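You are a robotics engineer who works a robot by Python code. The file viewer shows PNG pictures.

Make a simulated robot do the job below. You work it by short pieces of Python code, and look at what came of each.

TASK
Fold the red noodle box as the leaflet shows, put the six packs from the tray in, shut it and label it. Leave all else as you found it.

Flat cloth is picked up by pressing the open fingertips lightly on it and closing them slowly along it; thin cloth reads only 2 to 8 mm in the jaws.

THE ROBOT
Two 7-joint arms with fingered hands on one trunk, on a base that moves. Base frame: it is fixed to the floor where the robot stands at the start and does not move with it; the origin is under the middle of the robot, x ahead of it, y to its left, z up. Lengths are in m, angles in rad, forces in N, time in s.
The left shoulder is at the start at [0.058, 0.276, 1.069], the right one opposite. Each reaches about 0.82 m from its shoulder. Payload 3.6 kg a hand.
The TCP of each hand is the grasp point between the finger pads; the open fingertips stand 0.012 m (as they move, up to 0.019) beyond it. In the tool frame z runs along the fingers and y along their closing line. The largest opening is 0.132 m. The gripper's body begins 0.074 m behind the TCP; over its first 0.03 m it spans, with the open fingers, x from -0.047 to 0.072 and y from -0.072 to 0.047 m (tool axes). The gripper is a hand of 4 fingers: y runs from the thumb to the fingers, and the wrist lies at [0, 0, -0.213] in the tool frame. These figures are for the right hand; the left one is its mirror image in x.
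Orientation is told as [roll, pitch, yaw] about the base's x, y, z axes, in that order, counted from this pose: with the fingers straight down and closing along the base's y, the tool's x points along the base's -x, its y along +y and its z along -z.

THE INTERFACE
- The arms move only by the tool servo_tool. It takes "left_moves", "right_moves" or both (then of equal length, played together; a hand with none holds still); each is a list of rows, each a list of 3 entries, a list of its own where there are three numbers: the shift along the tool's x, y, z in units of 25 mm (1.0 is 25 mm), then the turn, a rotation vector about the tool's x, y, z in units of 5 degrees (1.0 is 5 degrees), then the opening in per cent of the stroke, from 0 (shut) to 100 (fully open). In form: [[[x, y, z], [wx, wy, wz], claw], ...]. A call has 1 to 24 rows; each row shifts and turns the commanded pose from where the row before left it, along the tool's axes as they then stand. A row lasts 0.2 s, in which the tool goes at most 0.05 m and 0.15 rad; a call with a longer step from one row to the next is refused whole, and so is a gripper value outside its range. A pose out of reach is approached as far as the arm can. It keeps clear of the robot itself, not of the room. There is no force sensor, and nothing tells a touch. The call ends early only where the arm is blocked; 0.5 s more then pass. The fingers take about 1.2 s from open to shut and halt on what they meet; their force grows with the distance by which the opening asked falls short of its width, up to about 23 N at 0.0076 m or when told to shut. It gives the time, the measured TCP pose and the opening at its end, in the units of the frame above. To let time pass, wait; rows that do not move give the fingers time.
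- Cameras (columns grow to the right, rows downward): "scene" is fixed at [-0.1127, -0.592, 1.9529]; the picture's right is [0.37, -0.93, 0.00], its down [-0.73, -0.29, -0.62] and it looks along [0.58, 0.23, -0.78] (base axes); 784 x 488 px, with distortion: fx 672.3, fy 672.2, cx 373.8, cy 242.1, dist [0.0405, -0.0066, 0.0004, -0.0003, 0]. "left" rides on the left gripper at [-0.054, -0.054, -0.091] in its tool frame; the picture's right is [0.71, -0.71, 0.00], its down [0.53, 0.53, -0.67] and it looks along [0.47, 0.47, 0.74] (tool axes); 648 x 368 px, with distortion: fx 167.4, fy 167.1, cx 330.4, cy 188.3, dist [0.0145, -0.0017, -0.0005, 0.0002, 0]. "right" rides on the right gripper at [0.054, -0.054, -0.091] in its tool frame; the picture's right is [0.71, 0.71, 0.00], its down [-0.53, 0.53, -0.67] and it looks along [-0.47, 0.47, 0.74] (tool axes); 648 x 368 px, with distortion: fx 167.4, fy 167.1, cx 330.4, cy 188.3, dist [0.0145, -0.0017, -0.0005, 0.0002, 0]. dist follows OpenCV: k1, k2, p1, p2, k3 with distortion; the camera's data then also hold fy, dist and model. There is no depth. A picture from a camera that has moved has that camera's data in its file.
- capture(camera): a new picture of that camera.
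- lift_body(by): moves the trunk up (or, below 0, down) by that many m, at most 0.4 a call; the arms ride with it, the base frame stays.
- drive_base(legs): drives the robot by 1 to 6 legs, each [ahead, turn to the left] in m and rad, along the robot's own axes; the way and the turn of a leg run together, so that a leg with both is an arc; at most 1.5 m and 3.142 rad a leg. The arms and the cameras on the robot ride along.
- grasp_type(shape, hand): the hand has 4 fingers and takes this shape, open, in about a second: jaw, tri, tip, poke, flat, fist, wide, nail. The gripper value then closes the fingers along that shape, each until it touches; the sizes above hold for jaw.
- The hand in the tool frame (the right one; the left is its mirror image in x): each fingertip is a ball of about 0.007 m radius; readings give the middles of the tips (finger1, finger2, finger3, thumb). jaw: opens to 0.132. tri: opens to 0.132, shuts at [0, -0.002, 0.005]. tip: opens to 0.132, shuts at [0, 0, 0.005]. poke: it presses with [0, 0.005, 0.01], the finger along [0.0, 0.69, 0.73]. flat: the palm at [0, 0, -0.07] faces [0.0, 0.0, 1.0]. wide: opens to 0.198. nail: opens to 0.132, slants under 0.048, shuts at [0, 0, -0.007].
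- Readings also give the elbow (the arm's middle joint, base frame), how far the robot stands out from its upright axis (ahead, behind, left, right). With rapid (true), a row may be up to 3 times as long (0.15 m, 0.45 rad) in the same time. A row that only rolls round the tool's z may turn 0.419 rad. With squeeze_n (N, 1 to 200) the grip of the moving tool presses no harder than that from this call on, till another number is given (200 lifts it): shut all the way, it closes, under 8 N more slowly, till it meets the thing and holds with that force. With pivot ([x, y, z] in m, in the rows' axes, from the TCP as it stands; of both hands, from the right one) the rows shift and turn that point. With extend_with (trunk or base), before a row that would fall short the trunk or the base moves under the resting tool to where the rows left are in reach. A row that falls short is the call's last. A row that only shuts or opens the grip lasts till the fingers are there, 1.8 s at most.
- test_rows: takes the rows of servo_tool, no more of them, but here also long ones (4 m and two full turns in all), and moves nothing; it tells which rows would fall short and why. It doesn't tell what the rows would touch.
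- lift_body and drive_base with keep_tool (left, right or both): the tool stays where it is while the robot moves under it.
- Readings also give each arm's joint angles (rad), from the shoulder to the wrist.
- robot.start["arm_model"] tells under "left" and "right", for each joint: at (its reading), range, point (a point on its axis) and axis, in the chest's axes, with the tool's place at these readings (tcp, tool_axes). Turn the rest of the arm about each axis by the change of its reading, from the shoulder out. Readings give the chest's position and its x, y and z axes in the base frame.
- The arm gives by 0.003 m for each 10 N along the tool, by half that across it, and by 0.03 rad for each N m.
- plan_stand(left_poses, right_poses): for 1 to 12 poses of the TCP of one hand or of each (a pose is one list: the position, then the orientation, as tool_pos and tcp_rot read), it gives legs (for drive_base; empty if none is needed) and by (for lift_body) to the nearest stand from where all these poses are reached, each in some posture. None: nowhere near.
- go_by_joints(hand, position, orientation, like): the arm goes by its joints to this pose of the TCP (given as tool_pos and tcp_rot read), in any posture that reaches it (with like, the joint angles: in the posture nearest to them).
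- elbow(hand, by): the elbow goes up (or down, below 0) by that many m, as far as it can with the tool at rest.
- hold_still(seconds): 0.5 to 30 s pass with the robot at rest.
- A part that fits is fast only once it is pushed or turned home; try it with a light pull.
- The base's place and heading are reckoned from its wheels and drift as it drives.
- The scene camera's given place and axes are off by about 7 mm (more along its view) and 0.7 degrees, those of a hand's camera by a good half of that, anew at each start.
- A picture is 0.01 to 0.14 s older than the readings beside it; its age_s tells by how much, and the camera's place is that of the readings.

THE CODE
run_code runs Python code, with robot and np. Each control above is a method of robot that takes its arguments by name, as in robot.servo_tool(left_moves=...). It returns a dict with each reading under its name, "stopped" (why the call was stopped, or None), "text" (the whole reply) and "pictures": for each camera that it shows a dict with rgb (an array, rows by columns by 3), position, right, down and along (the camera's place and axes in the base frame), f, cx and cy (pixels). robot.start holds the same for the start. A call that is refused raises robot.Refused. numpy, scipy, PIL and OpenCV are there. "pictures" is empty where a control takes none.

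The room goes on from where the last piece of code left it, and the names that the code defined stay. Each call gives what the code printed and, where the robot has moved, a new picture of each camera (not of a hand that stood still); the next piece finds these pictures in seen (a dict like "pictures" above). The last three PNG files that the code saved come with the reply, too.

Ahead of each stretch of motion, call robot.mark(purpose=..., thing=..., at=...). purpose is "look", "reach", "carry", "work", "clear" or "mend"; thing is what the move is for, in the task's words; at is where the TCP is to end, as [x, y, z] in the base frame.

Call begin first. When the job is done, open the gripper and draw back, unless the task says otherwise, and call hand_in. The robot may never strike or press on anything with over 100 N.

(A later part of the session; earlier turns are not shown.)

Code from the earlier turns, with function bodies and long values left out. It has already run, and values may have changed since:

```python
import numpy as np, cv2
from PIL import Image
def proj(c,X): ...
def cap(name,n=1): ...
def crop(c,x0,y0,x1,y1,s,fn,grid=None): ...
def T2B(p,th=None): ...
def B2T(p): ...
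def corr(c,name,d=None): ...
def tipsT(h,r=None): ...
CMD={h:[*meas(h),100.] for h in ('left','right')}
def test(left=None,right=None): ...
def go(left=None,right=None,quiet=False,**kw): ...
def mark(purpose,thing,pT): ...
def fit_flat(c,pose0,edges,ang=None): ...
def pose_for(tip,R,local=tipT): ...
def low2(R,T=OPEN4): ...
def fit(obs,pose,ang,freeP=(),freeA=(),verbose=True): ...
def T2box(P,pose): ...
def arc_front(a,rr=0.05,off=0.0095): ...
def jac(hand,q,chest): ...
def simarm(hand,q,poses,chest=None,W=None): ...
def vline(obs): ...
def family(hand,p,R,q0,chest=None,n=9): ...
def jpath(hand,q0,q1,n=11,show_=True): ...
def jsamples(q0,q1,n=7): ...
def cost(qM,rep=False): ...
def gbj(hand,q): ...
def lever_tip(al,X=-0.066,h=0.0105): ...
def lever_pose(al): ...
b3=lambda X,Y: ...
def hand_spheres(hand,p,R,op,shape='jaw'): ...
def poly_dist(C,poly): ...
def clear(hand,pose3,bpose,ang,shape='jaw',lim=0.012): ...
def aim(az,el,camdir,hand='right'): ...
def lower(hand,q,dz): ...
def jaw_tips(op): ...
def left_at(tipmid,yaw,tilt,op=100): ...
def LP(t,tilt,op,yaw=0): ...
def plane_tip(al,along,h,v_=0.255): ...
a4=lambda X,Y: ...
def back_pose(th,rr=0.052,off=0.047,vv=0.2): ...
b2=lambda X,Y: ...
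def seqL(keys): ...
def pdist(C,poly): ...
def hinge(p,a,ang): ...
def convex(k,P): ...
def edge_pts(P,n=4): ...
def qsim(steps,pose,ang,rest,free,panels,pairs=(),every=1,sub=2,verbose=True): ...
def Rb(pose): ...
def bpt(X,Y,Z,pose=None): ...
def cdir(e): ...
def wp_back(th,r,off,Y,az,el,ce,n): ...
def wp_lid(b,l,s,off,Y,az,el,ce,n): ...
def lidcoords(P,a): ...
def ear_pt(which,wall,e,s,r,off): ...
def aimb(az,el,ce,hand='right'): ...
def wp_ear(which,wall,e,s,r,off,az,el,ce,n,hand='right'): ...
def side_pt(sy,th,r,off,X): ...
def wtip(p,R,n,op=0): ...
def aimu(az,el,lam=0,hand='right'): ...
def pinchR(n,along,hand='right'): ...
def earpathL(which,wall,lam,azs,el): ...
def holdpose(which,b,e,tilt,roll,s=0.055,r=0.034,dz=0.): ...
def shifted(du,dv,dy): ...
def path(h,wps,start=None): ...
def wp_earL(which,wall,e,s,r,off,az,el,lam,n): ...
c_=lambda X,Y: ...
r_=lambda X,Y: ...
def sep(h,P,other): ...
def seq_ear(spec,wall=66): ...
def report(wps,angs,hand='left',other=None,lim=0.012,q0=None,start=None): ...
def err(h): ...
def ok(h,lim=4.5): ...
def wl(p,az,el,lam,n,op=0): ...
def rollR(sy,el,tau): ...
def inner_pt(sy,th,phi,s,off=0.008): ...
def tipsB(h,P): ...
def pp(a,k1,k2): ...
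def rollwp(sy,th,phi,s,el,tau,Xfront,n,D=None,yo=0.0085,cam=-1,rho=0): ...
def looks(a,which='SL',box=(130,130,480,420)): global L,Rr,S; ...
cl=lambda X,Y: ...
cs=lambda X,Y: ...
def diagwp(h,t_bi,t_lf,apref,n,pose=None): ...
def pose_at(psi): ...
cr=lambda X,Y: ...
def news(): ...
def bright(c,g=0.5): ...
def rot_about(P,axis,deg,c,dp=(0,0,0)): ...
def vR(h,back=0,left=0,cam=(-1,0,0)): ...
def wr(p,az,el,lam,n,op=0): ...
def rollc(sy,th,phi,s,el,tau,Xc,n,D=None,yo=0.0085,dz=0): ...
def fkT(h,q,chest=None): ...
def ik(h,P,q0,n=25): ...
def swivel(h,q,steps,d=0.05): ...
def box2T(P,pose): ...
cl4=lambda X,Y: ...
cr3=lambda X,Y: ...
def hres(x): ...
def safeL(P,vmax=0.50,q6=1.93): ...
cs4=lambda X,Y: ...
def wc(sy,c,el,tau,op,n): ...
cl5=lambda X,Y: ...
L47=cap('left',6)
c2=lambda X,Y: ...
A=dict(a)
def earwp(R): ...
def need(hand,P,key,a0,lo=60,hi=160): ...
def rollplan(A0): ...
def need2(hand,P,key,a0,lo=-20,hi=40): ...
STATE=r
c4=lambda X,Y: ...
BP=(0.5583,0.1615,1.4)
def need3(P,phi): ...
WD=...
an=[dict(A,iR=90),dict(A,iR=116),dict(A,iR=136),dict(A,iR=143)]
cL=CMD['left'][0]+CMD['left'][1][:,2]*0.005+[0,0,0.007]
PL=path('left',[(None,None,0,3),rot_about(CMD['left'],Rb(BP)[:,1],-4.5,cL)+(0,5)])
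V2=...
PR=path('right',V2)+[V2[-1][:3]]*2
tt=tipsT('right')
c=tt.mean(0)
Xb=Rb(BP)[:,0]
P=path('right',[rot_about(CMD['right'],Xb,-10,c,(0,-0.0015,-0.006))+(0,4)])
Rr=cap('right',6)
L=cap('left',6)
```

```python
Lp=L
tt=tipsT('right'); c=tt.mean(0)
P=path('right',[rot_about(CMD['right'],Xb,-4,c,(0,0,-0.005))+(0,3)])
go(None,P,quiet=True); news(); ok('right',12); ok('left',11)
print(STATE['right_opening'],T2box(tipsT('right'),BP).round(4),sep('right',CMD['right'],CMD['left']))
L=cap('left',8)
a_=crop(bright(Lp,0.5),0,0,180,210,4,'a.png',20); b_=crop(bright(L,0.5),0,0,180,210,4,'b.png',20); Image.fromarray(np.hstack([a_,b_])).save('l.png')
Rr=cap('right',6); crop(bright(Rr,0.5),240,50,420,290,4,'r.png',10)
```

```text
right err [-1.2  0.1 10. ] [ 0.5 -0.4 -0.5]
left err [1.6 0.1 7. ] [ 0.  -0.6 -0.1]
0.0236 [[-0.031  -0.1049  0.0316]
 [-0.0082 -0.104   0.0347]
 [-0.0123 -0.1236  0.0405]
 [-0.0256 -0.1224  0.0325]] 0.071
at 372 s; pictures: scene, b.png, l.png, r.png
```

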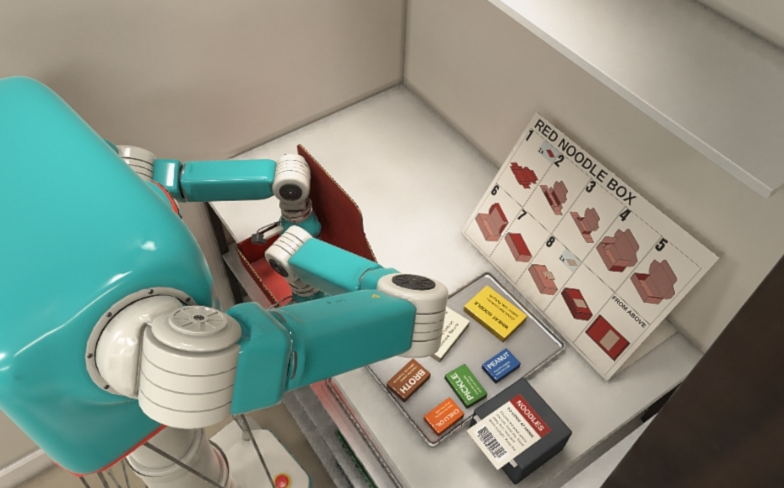

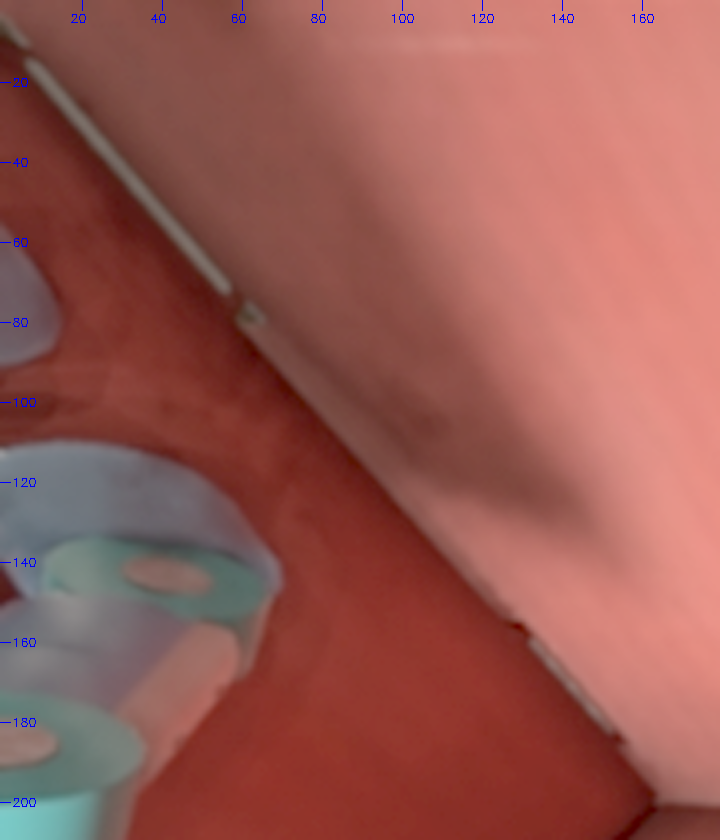

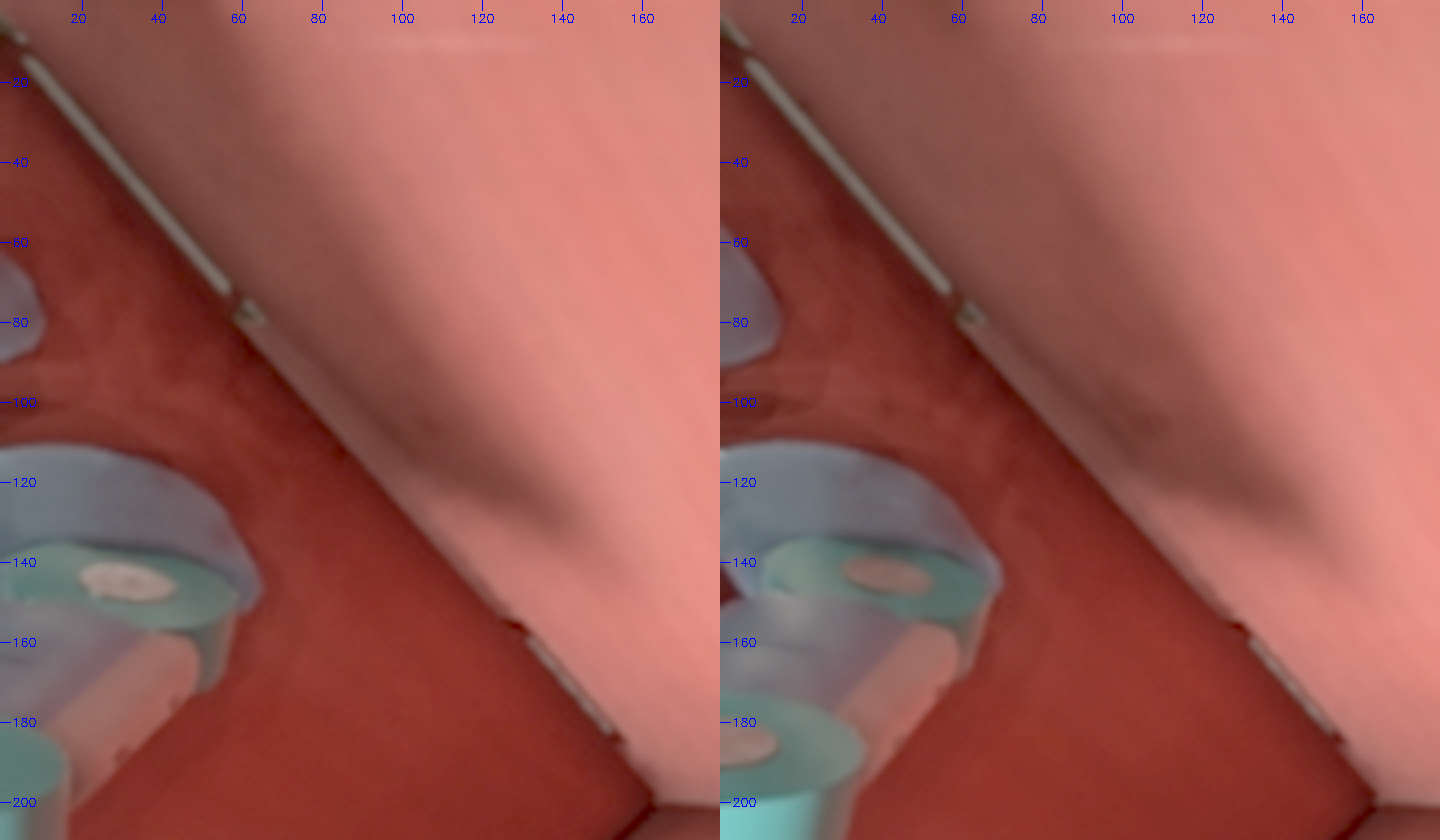

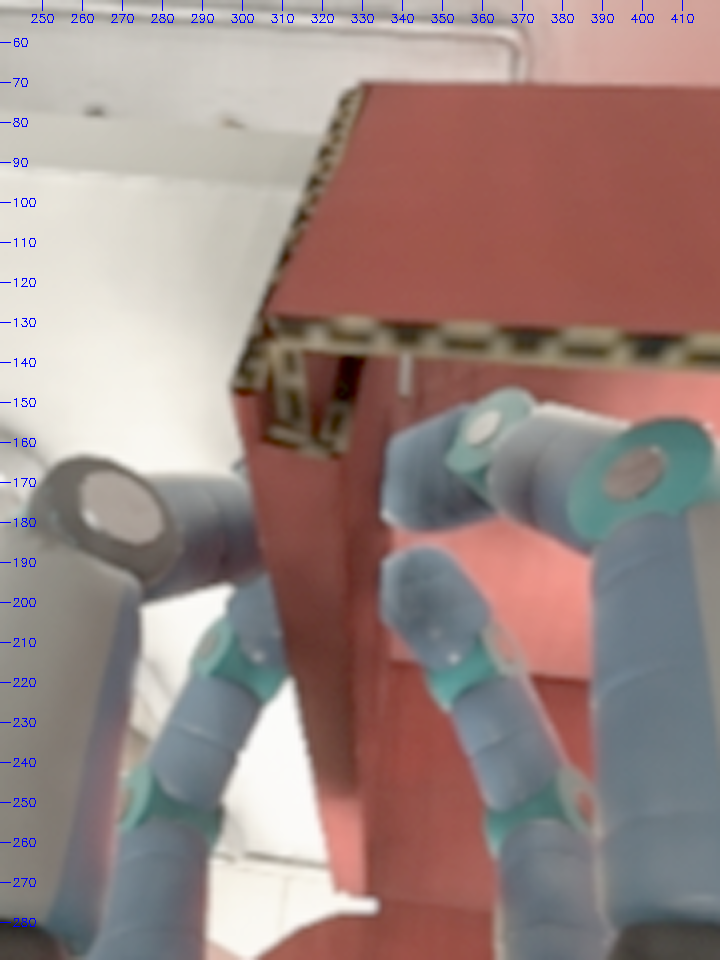

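```python
cc=corr(L,'left')
def scale_at(Pb,d):
    a=proj(cc,T2B(box2T([Pb],BP)))[0]; b=proj(cc,T2B(box2T([np.array(Pb)+np.array(d)*0.001],BP)))[0]; return a,b-a
for Pb in ((-0.04,-0.109,0.0015),(0.04,-0.109,0.0015),(-0.04,0.109,0.0015)):
    a,dz=scale_at(Pb,(0,0,1)); _,dx=scale_at(Pb,(1,0,0)); _,dy=scale_at(Pb,(0,1,0)); n=np.array([-dx[1],dx[0]])/np.linalg.norm(dx)
    print(Pb,a.round(1),'px per mm z',(dz@n).round(2),'per mm y',(dy@n).round(2))
# rectified views on the plane of the inner wall's face
def rect(c,name,Y,X0=-0.075,X1=0.075,Z0=-0.008,Z1=0.016,s=9000):
    cc=corr(c,name); Xs=np.arange(X0,X1,1/s); Zs=np.arange(Z1,Z0,-1/s); XX,ZZ=np.meshgrid(Xs,Zs)
    uv=proj(cc,T2B(box2T(np.c_[XX.ravel(),np.full(XX.size,Y),ZZ.ravel()],BP))).astype(np.float32).reshape(*XX.shape,2)
    o=cv2.remap(bright(c,0.5)['rgb'],uv[...,0],uv[...,1],cv2.INTER_CUBIC)
    for z in np.arange(-0.006,0.016,0.002): cv2.line(o,(0,int((Z1-z)*s)),(12,int((Z1-z)*s)),(0,0,255),1)
    return o
Image.fromarray(np.vstack([rect(L,'left',-0.1085),rect(L,'left',0.1085),rect(L47,'left',-0.1085)])).save('l.png')
for k in ('L38','L39','L40','L41','L42','L43','L44','L45'):
    pass
o=[cv2.resize(crop(bright(globals()[k],0.5),280,40,430,240,3,'t.png'),None,fx=1,fy=1) for k in ('L40','L44','L45')]
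Image.fromarray(np.hstack(o)).save('a.png')
```

```text
(-0.04, -0.109, 0.0015) [30.6 39.5] px per mm z 2.03 per mm y -1.31
(0.04, -0.109, 0.0015) [142.6 168.1] px per mm z 1.28 per mm y -0.83
(-0.04, 0.109, 0.0015) [462.6  40.8] px per mm z -1.06 per mm y -2.14
at 372 s; pictures: l.png, t.png, a.png
```

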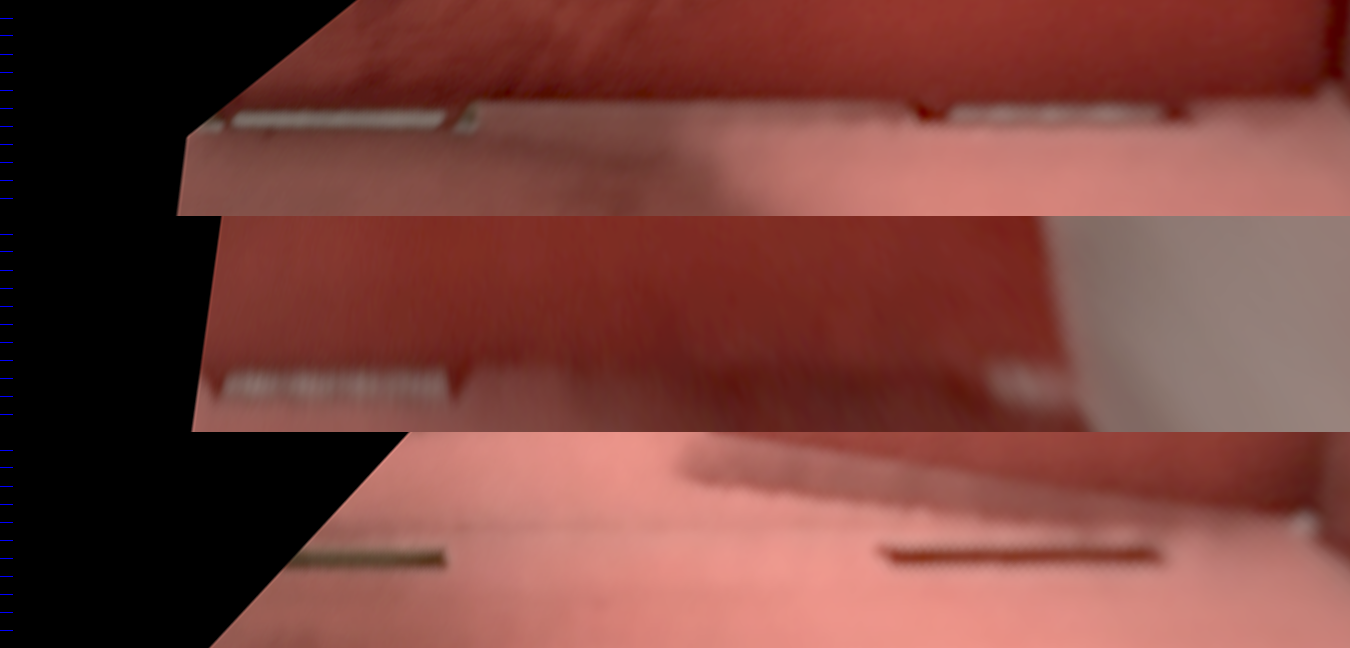

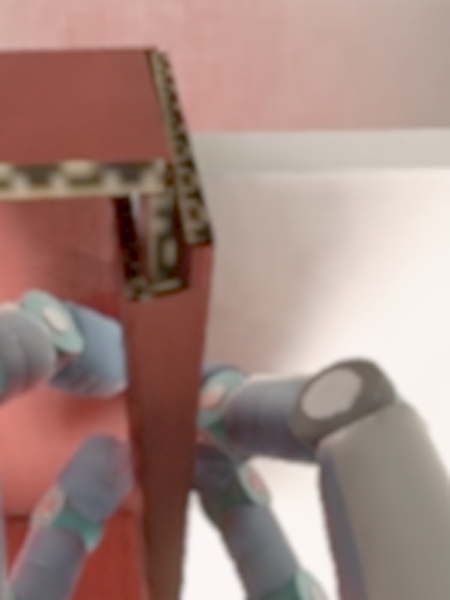

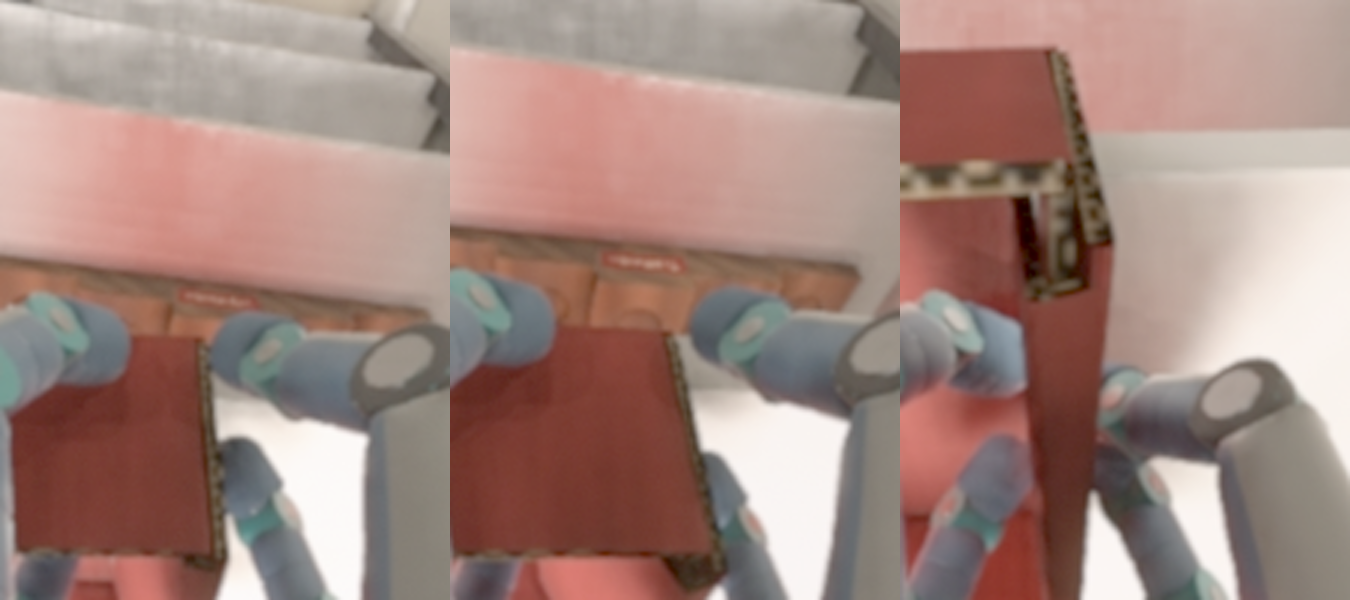

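```python
pR,RR,_=CMD['right']
WG=[(pR+[0,0,0.003],RR,26,1),(pR+[0,0,0.006],RR,30,2),wc(-1,(-0.014,-0.114,0.060),93,9,30,2),wc(-1,(-0.006,-0.111,0.092),88,7,14,2),wc(-1,(-0.002,-0.1075,0.092),86,6,0,2)]
P=path('right',WG); P[1]=(P[1][0],P[1][1],30)
P+= [P[-1]]
for p in P: print(tipsB('right',p).round(3).tolist(),clear('right',p,BP,dict(A,iR=180,b=88,l=4),lim=0.006),sep('right',p,CMD['left']))
mark('reach','top of the right inner wall',WG[-1][0])
go(None,P,quiet=True); news(); ok('right'); ok('left',11)
Lp=L; L=cap('left',8); print(T2box(tipsT('right'),BP).round(4))
Image.fromarray(np.vstack([rect(Lp,'left',-0.1085),rect(L,'left',-0.1085)])).save('l.png')
Rr=cap('right',6); crop(bright(Rr,0.5),240,50,420,290,4,'r.png',10)
```

```text
[[-0.035, -0.1, 0.018], [-0.001, -0.099, 0.024], [-0.001, -0.133, 0.028], [-0.035, -0.134, 0.023]] {'efR': 'f1 5', 'iR': 'f1 1'} 0.072
[[-0.037, -0.098, 0.019], [0.001, -0.097, 0.025], [0.001, -0.135, 0.03], [-0.037, -0.135, 0.025]] {'iR': 'f1 3'} 0.072
[[-0.037, -0.098, 0.021], [0.001, -0.097, 0.027], [0.001, -0.135, 0.032], [-0.037, -0.135, 0.026]] {'iR': 'f1 3'} 0.072
[[-0.035, -0.097, 0.038], [0.003, -0.096, 0.044], [0.003, -0.134, 0.048], [-0.035, -0.134, 0.042]] {'iR': 'f1 4'} 0.081
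[[-0.033, -0.095, 0.056], [0.005, -0.095, 0.062], [0.005, -0.133, 0.064], [-0.033, -0.133, 0.058]] {'iR': 'f1 6'} 0.084
[[-0.025, -0.097, 0.074], [0.005, -0.097, 0.078], [0.005, -0.128, 0.078], [-0.025, -0.128, 0.074]] {'oR': 'f4 5', 'iR': 'f1 5'} 0.087
[[-0.017, -0.099, 0.091], [0.005, -0.1, 0.094], [0.005, -0.123, 0.093], [-0.017, -0.122, 0.09]] {} 0.091
[[-0.012, -0.101, 0.092], [0.004, -0.101, 0.093], [0.004, -0.118, 0.092], [-0.012, -0.117, 0.091]] {} 0.091
[[-0.007, -0.103, 0.092], [0.003, -0.103, 0.093], [0.003, -0.112, 0.092], [-0.007, -0.112, 0.091]] {} 0.091
[[-0.007, -0.103, 0.092], [0.003, -0.103, 0.093], [0.003, -0.112, 0.092], [-0.007, -0.112, 0.091]] {} 0.091
right err [-1.1 -1.3 -1. ] [-0.1 -0.4 -0.1]
left err [1.8 0.1 6.9] [-0.  -0.4 -0. ]
[[-0.0088 -0.103   0.0883]
 [ 0.003  -0.103   0.0902]
 [ 0.0034 -0.1146  0.091 ]
 [-0.0078 -0.1135  0.0877]]
at 374 s; pictures: scene, right, l.png, r.png
```

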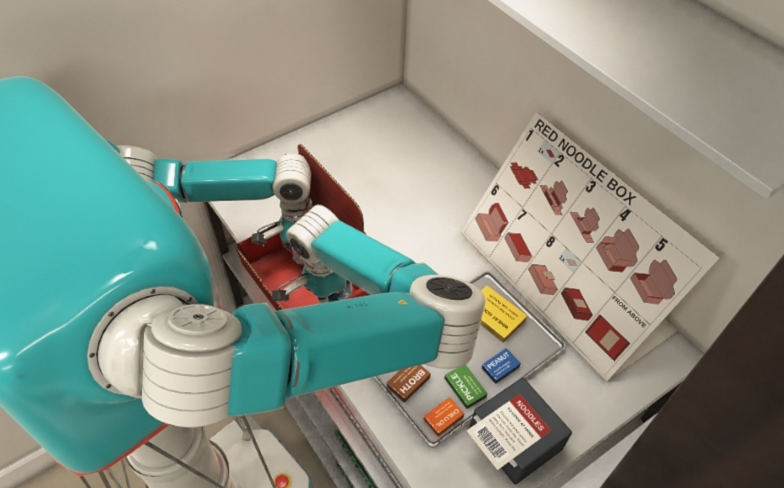

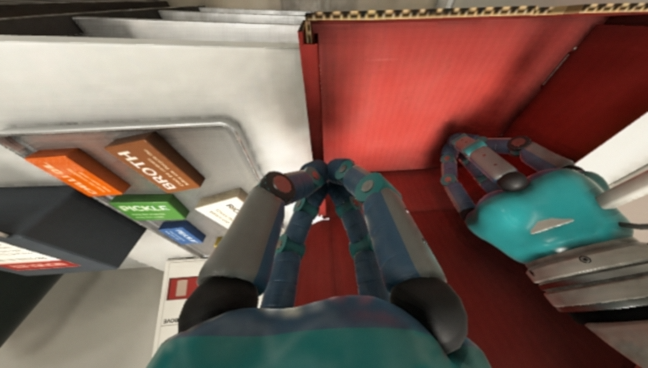

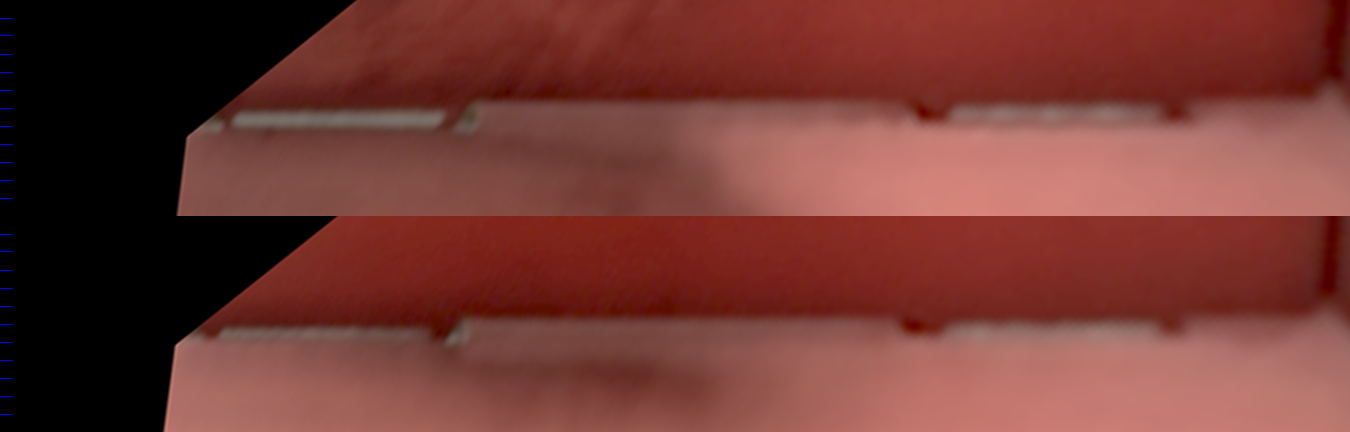

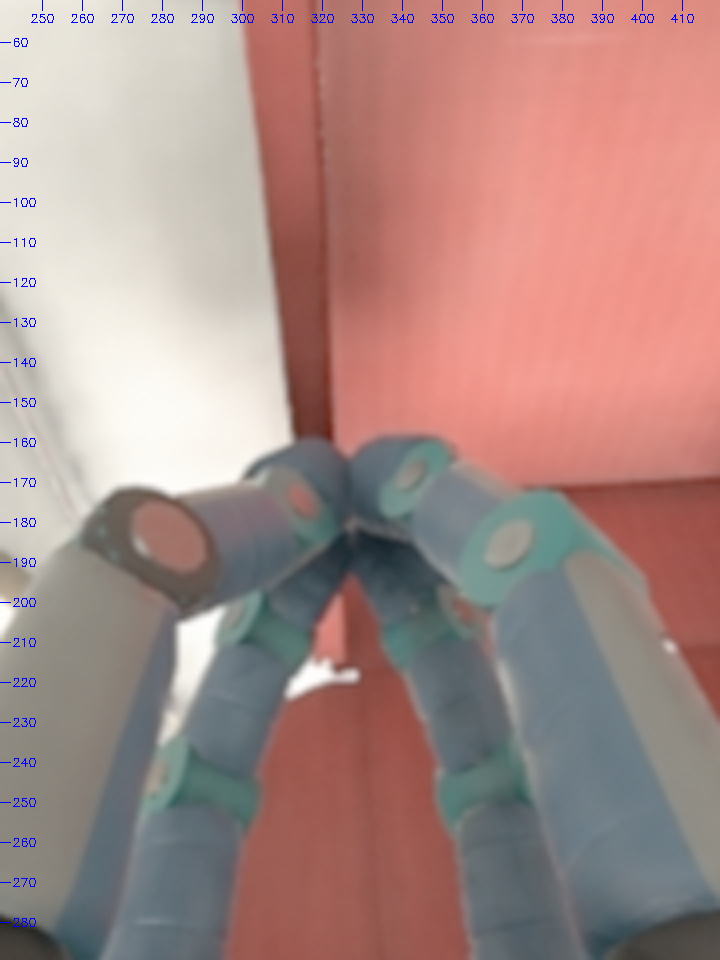

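```python
WP=[wc(-1,(-0.002,-0.1050,0.084),86,6,0,1),wc(-1,(-0.002,-0.1050,0.071),86,6,0,4)]
P=path('right',WP)
mark('work','top of the right inner wall',WP[-1][0])
go(None,P,quiet=True); news(); ok('right',12); ok('left',11)
Lq=L; L=cap('left',8); print(T2box(tipsT('right'),BP).round(4))
Image.fromarray(np.vstack([rect(Lp,'left',-0.1085),rect(Lq,'left',-0.1085),rect(L,'left',-0.1085)])).save('l.png')
Rr=cap('right',6); crop(bright(Rr,0.5),240,10,420,290,4,'r.png',10)
```

```text
right err [-0.9 -1.2  7.3] [-0.1 -0.7 -0.1]
left err [1.7 0.  6.9] [ 0.  -0.5 -0.1]
[[-0.0071 -0.1022  0.0771]
 [ 0.0006 -0.103   0.0788]
 [ 0.0012 -0.1115  0.0784]
 [-0.0058 -0.1098  0.0781]]
at 376 s; pictures: scene, right, l.png, r.png
```

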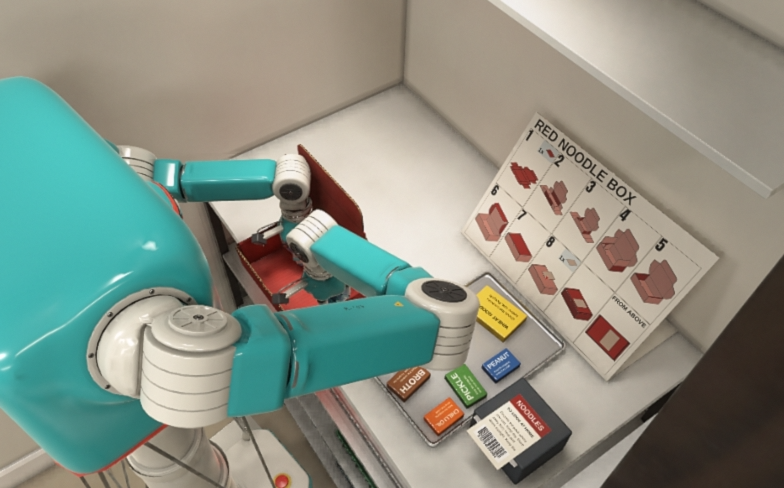

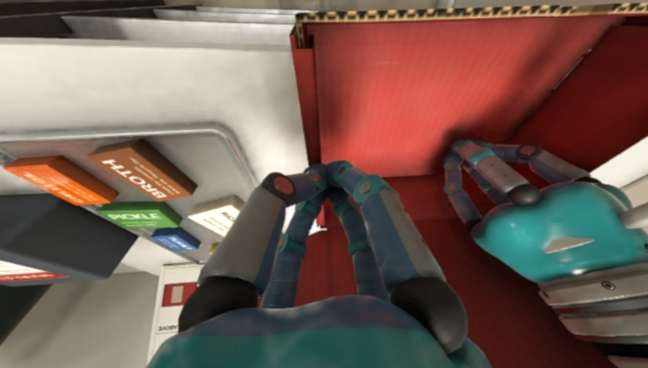

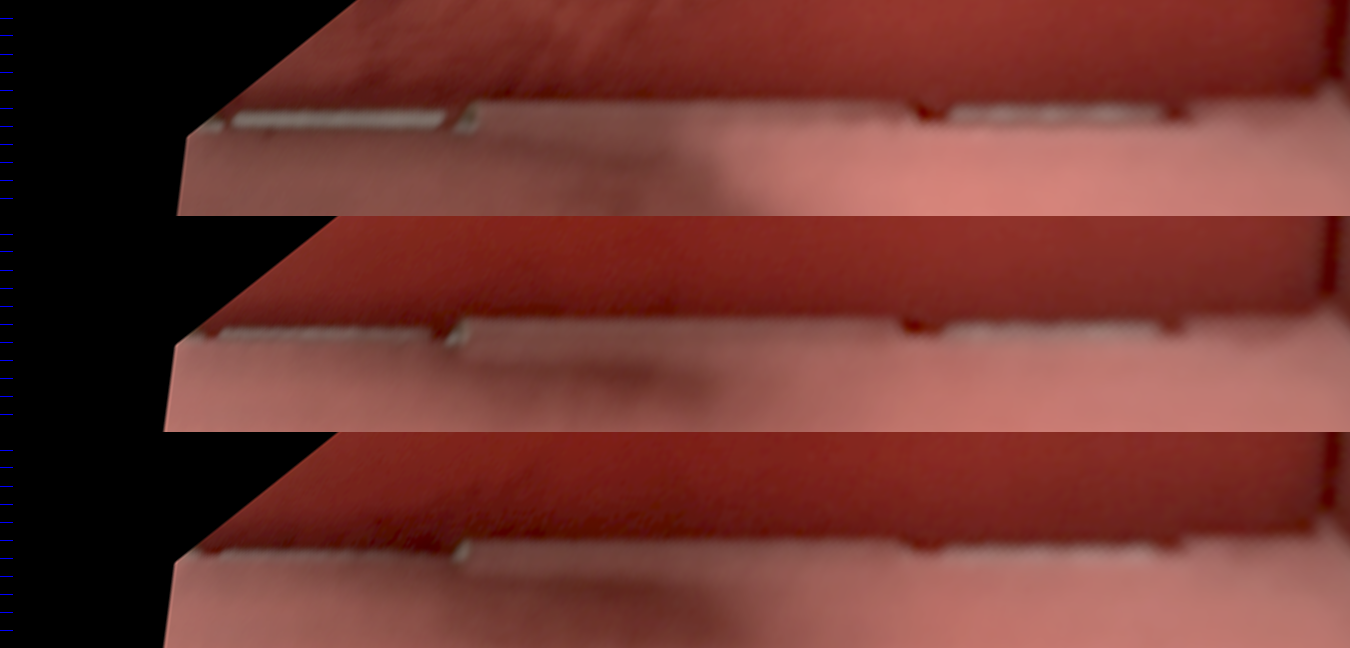

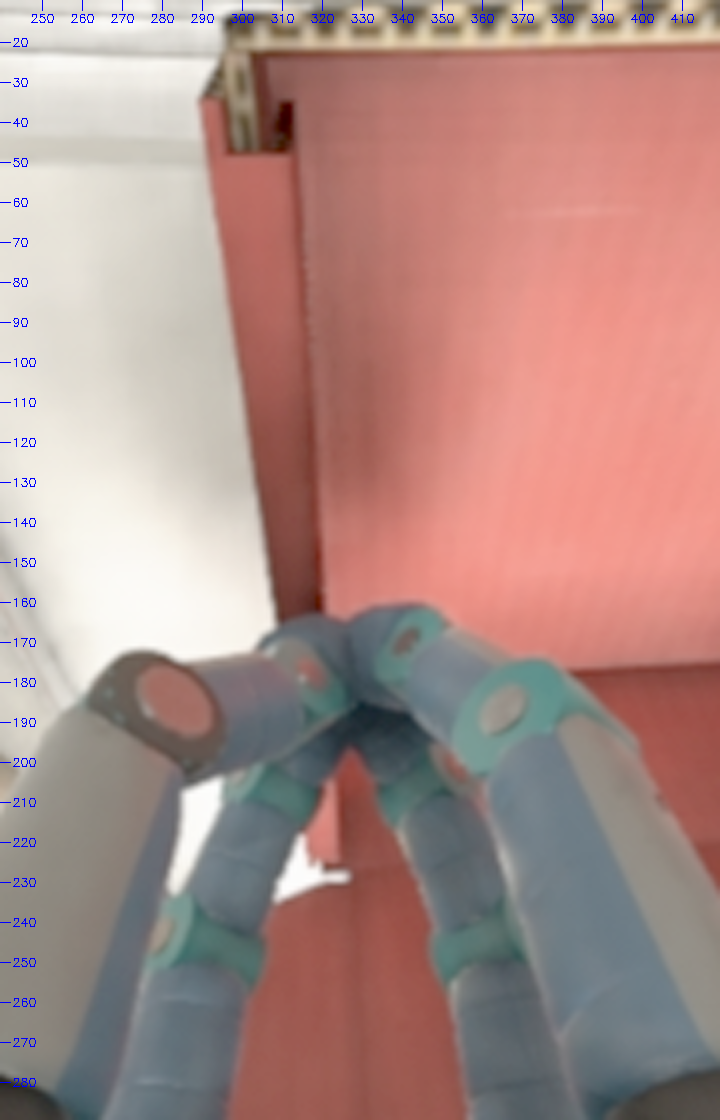

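```python
P=path('right',[wc(-1,(-0.002,-0.1058,0.0675),86,6,0,3)])
go(None,P,quiet=True); news(); ok('right',14); ok('left',11)
Ls=L; L=cap('left',10); print(T2box(tipsT('right'),BP).round(4))
rr=lambda c:rect(c,'left',-0.1085,-0.066,0.066,-0.002,0.010,10000)
Image.fromarray(np.vstack([cv2.resize(rr(c),None,fx=1,fy=2) for c in (Lp,Lq,Ls,L)])).save('l.png')
Rs=Rr; Rr=cap('right',6)
Image.fromarray(np.hstack([crop(bright(c,0.5),270,0,350,120,7,'t.png',10) for c in (Rs,Rr)])).save('r.png')
```

```text
right err [-0.9 -0.3 10.3] [ 0.  -0.8 -0.1]
left err [1.6 0.1 7. ] [-0.  -0.6 -0. ]
[[-0.0071 -0.1021  0.0766]
 [ 0.0005 -0.1029  0.0783]
 [ 0.0012 -0.1114  0.0779]
 [-0.0058 -0.1097  0.0776]]
at 377 s; pictures: scene, l.png, t.png, r.png
```

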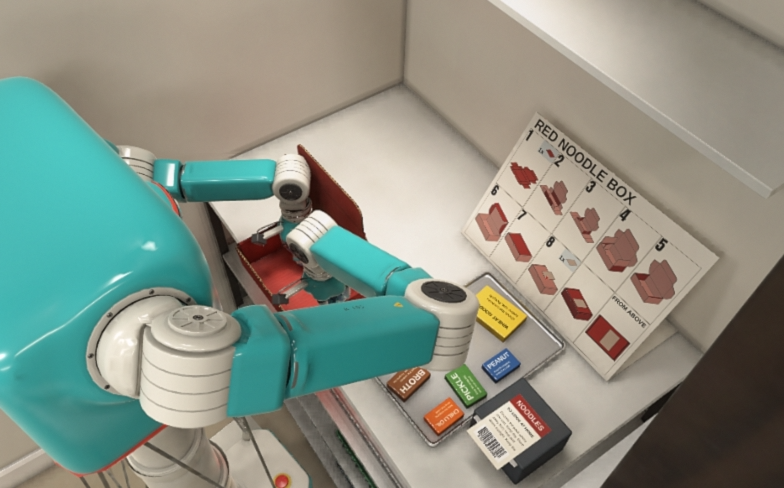

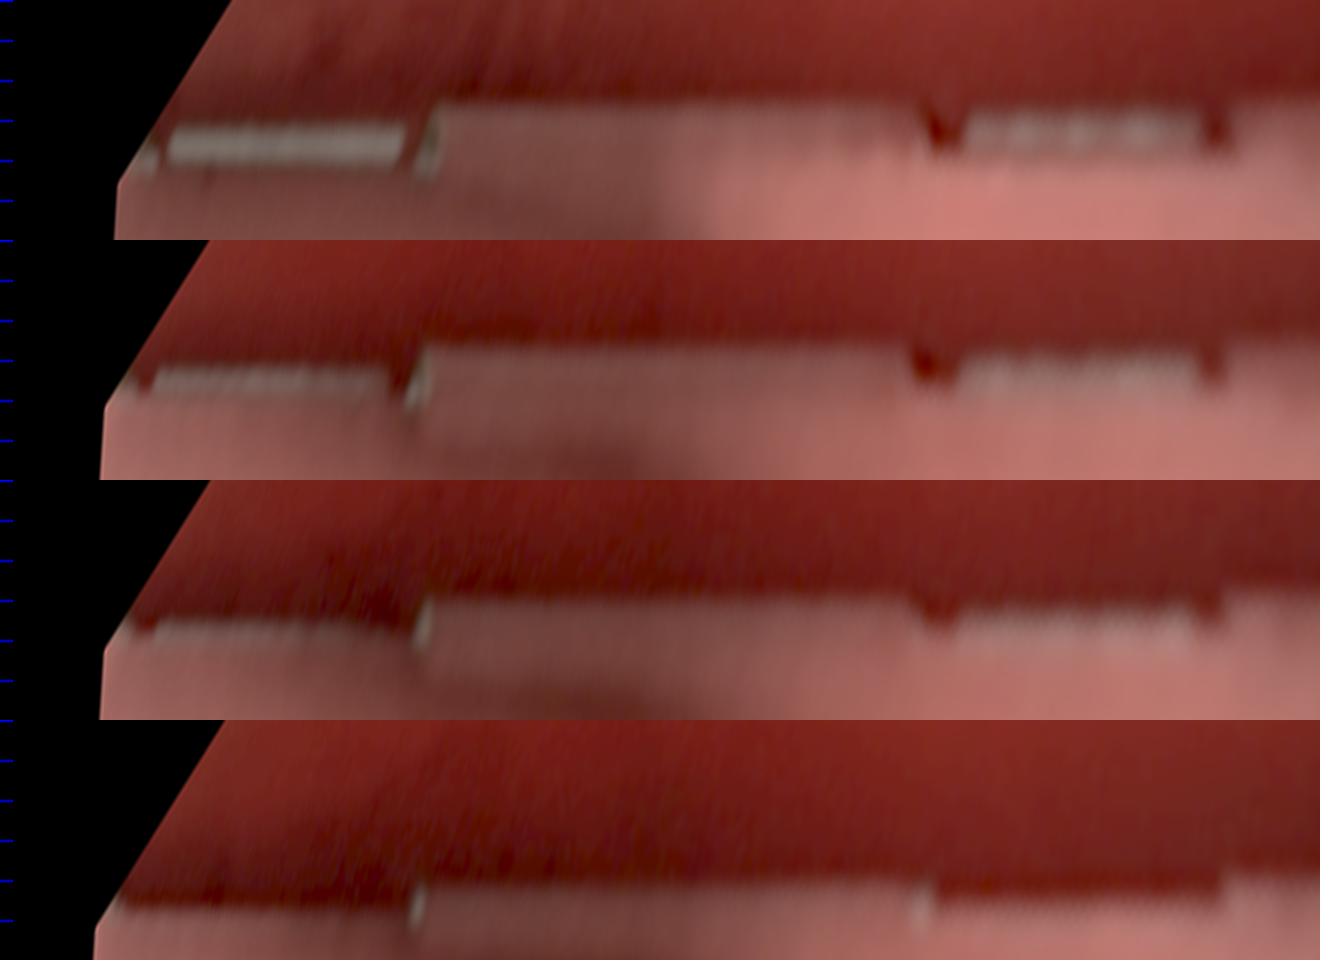

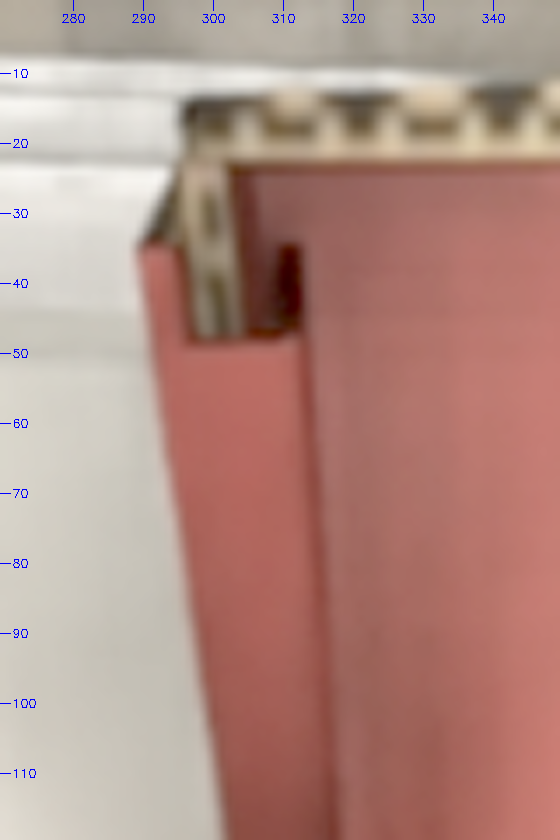

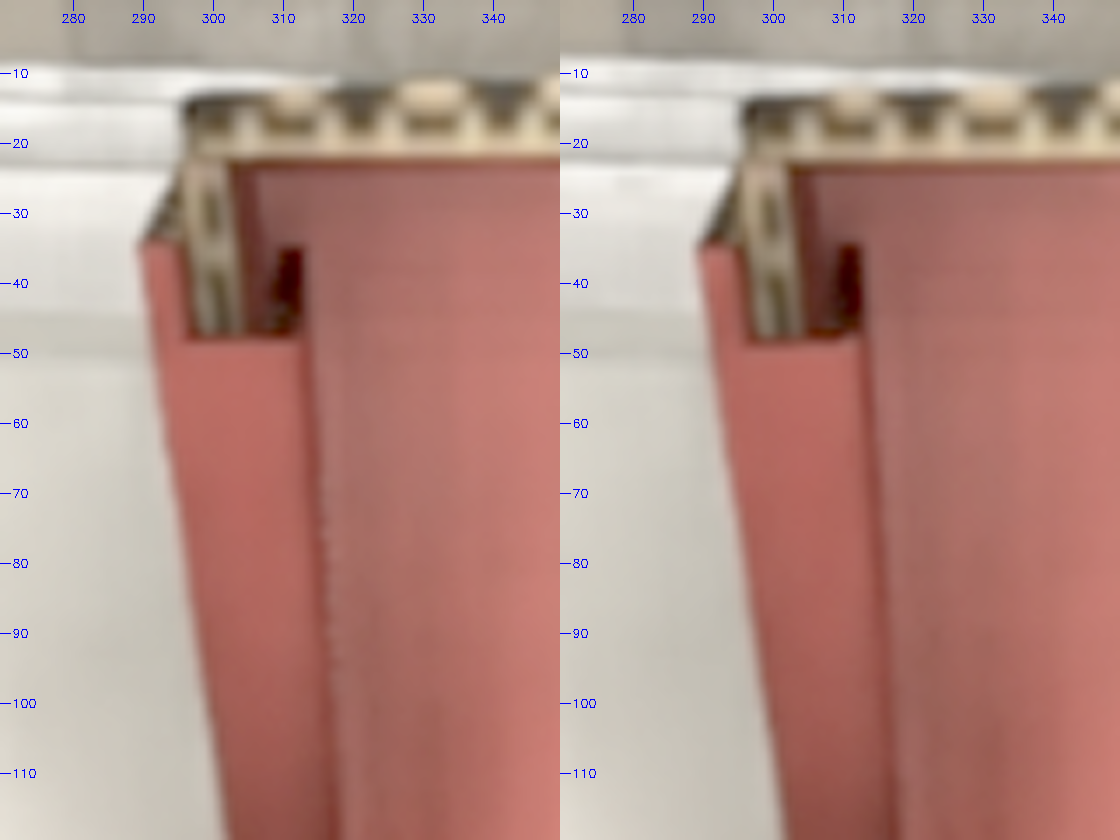

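```python
A.update(iR=180,oR=90,b=89,l=5,f=87)
WH=[wtip((0.024,0.056,0.030),vR('left',-2,4),2,0),wtip((0.008,0.075,0.092),vR('left',-6,4),2,0),wc(1,(-0.002,0.1035,0.092),86,6,0,2)]
PL,sa=report(WH,[A]*3,'left')
PR=path('right',[wc(-1,(-0.002,-0.1060,0.0745),86,6,0,2)])
if safeL(PL,0.475):
    mark('reach','top of the left inner wall',WH[-1][0])
    go(PL,PR,quiet=True); news(); ok('left'); ok('right',9)
    print(T2box(tipsT('left'),BP).round(4))
    L=cap('left',6); crop(bright(L,0.5),240,10,420,290,4,'l.png',10); Rr=cap('right',8); crop(bright(Rr,0.5),440,0,640,200,5,'r.png',20)
```

```text
1 tip [0.024 0.056 0.03 ] q [ 0.47  0.12 -0.67  1.43  0.42 -1.63 -0.13] elb [0.332 0.393 1.08 ] {'l': 'body 6', 't': 'wrist -6'} 0.085
3 tip [0.008 0.075 0.092] q [ 0.42  0.2  -0.64  1.74  0.42 -1.8  -0.08] elb [0.317 0.418 1.076] {} 0.101
5 tip [-0.002  0.104  0.092] q [ 0.38  0.26 -0.61  1.81  0.45 -1.8  -0.1 ] elb [0.302 0.439 1.074] {} 0.13
left elbow v max 0.439 end 0.439 |q6| max 1.80 q end [ 0.38  0.26 -0.61  1.81  0.45 -1.8  -0.1 ] OK
left err [ 1.2  1.6 -1.3] [-0.2 -0.2  0. ]
right err [1.  0.1 2.7] [-0.1 -0.  -0.1]
[[-0.0049  0.1005  0.0903]
 [ 0.0028  0.1019  0.091 ]
 [ 0.0029  0.1084  0.089 ]
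 [-0.003   0.1076  0.0898]]
at 378 s; pictures: scene, left, l.png, r.png
```

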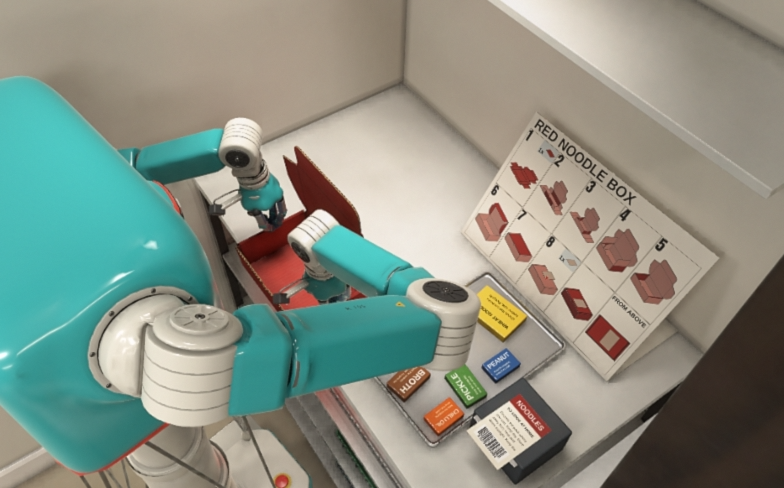

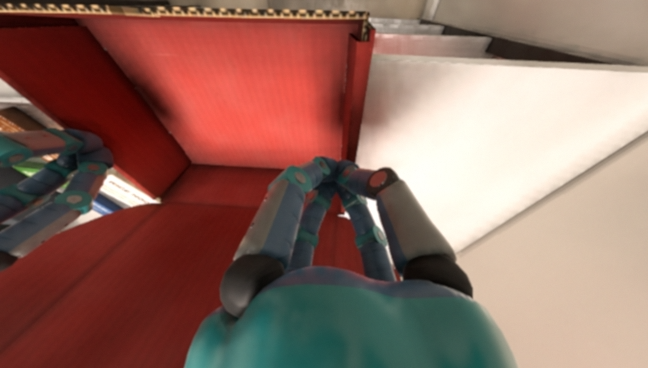

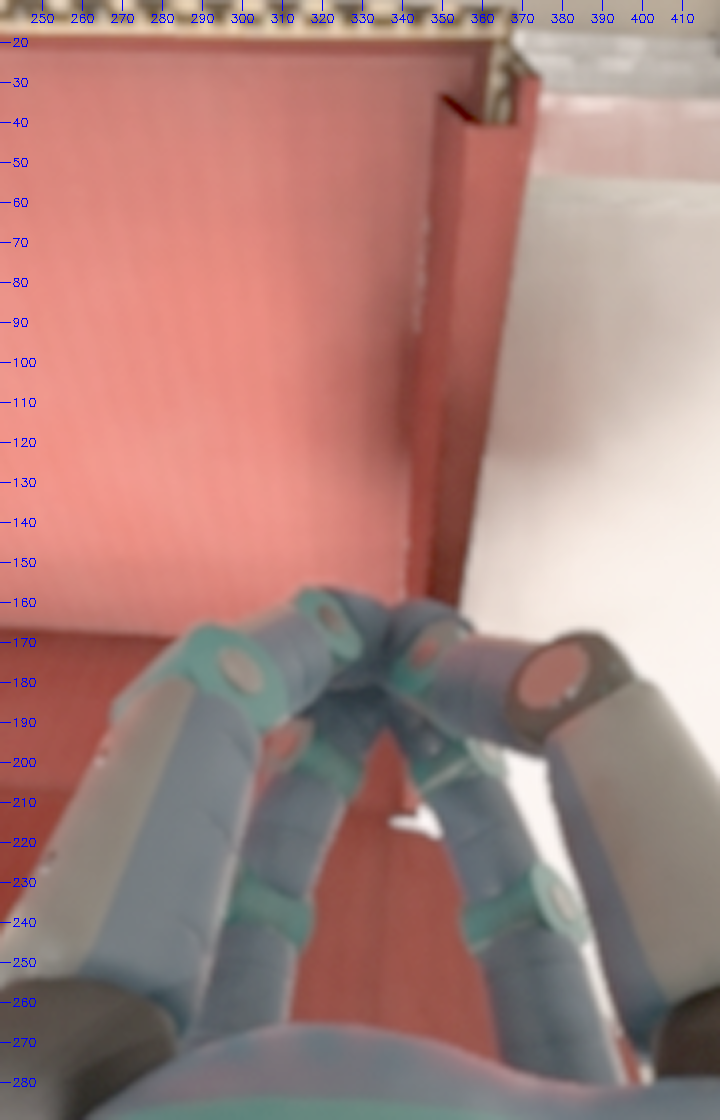

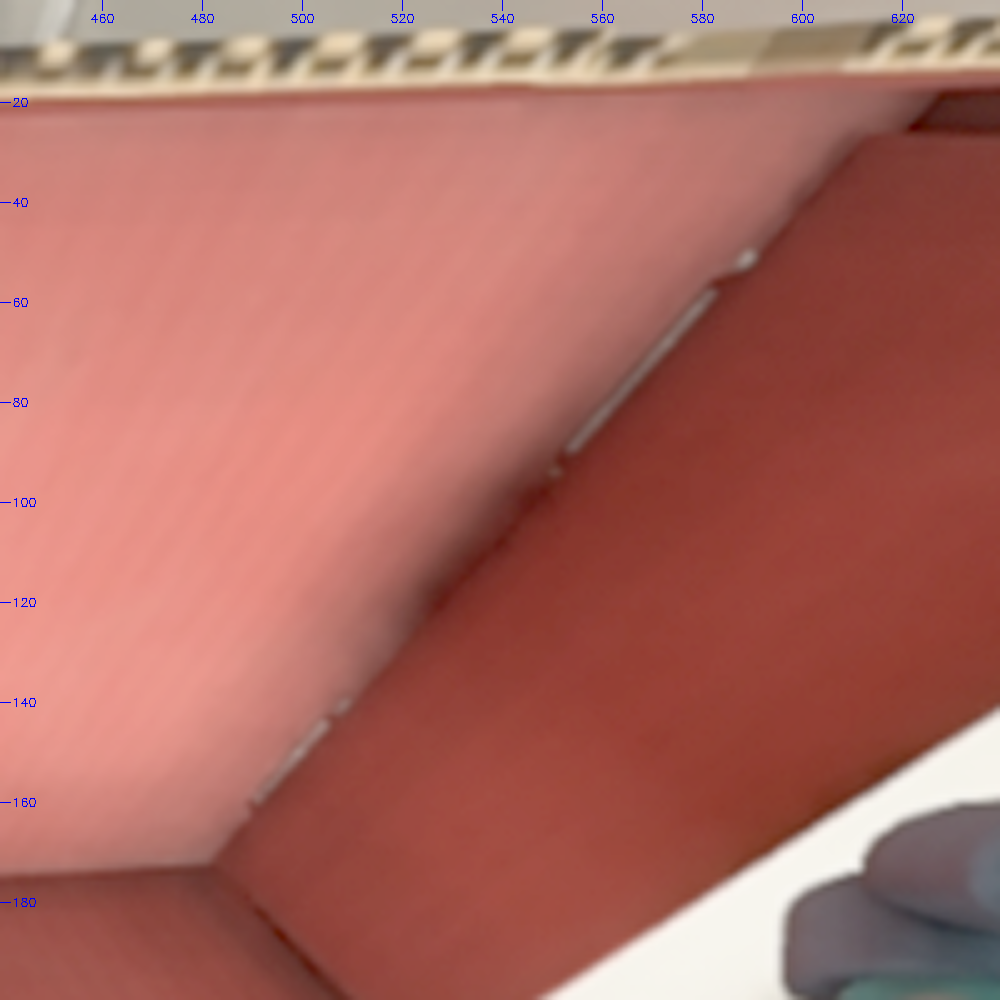

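```python
WP=[wc(1,(-0.002,0.1068,0.084),86,6,0,1),wc(1,(-0.002,0.1070,0.0685),86,6,0,5)]
PL=path('left',WP)
if safeL(PL,0.475):
    mark('work','top of the left inner wall',WP[-1][0])
    go(PL,None,quiet=True); news(); ok('left',13); ok('right',9)
    print(T2box(tipsT('left'),BP).round(4))
    L=cap('left',6); crop(bright(L,0.5),240,10,420,290,4,'l.png',10); Rr=cap('right',8); crop(bright(Rr,0.5),440,0,640,200,5,'r.png',20)
```

```text
left elbow v max 0.441 end 0.440 |q6| max 1.79 q end [ 0.34  0.26 -0.62  1.77  0.42 -1.74 -0.13] OK
left err [ 0.1  1.6 10.4] [ 0.1 -0.8 -0. ]
right err [ 0.7 -0.1  2.8] [-0.  -0.3 -0. ]
[[-0.0059  0.1041  0.0785]
 [ 0.0017  0.1055  0.0792]
 [ 0.0016  0.1125  0.0784]
 [-0.004   0.1112  0.078 ]]
at 380 s; pictures: scene, left, l.png, r.png
```

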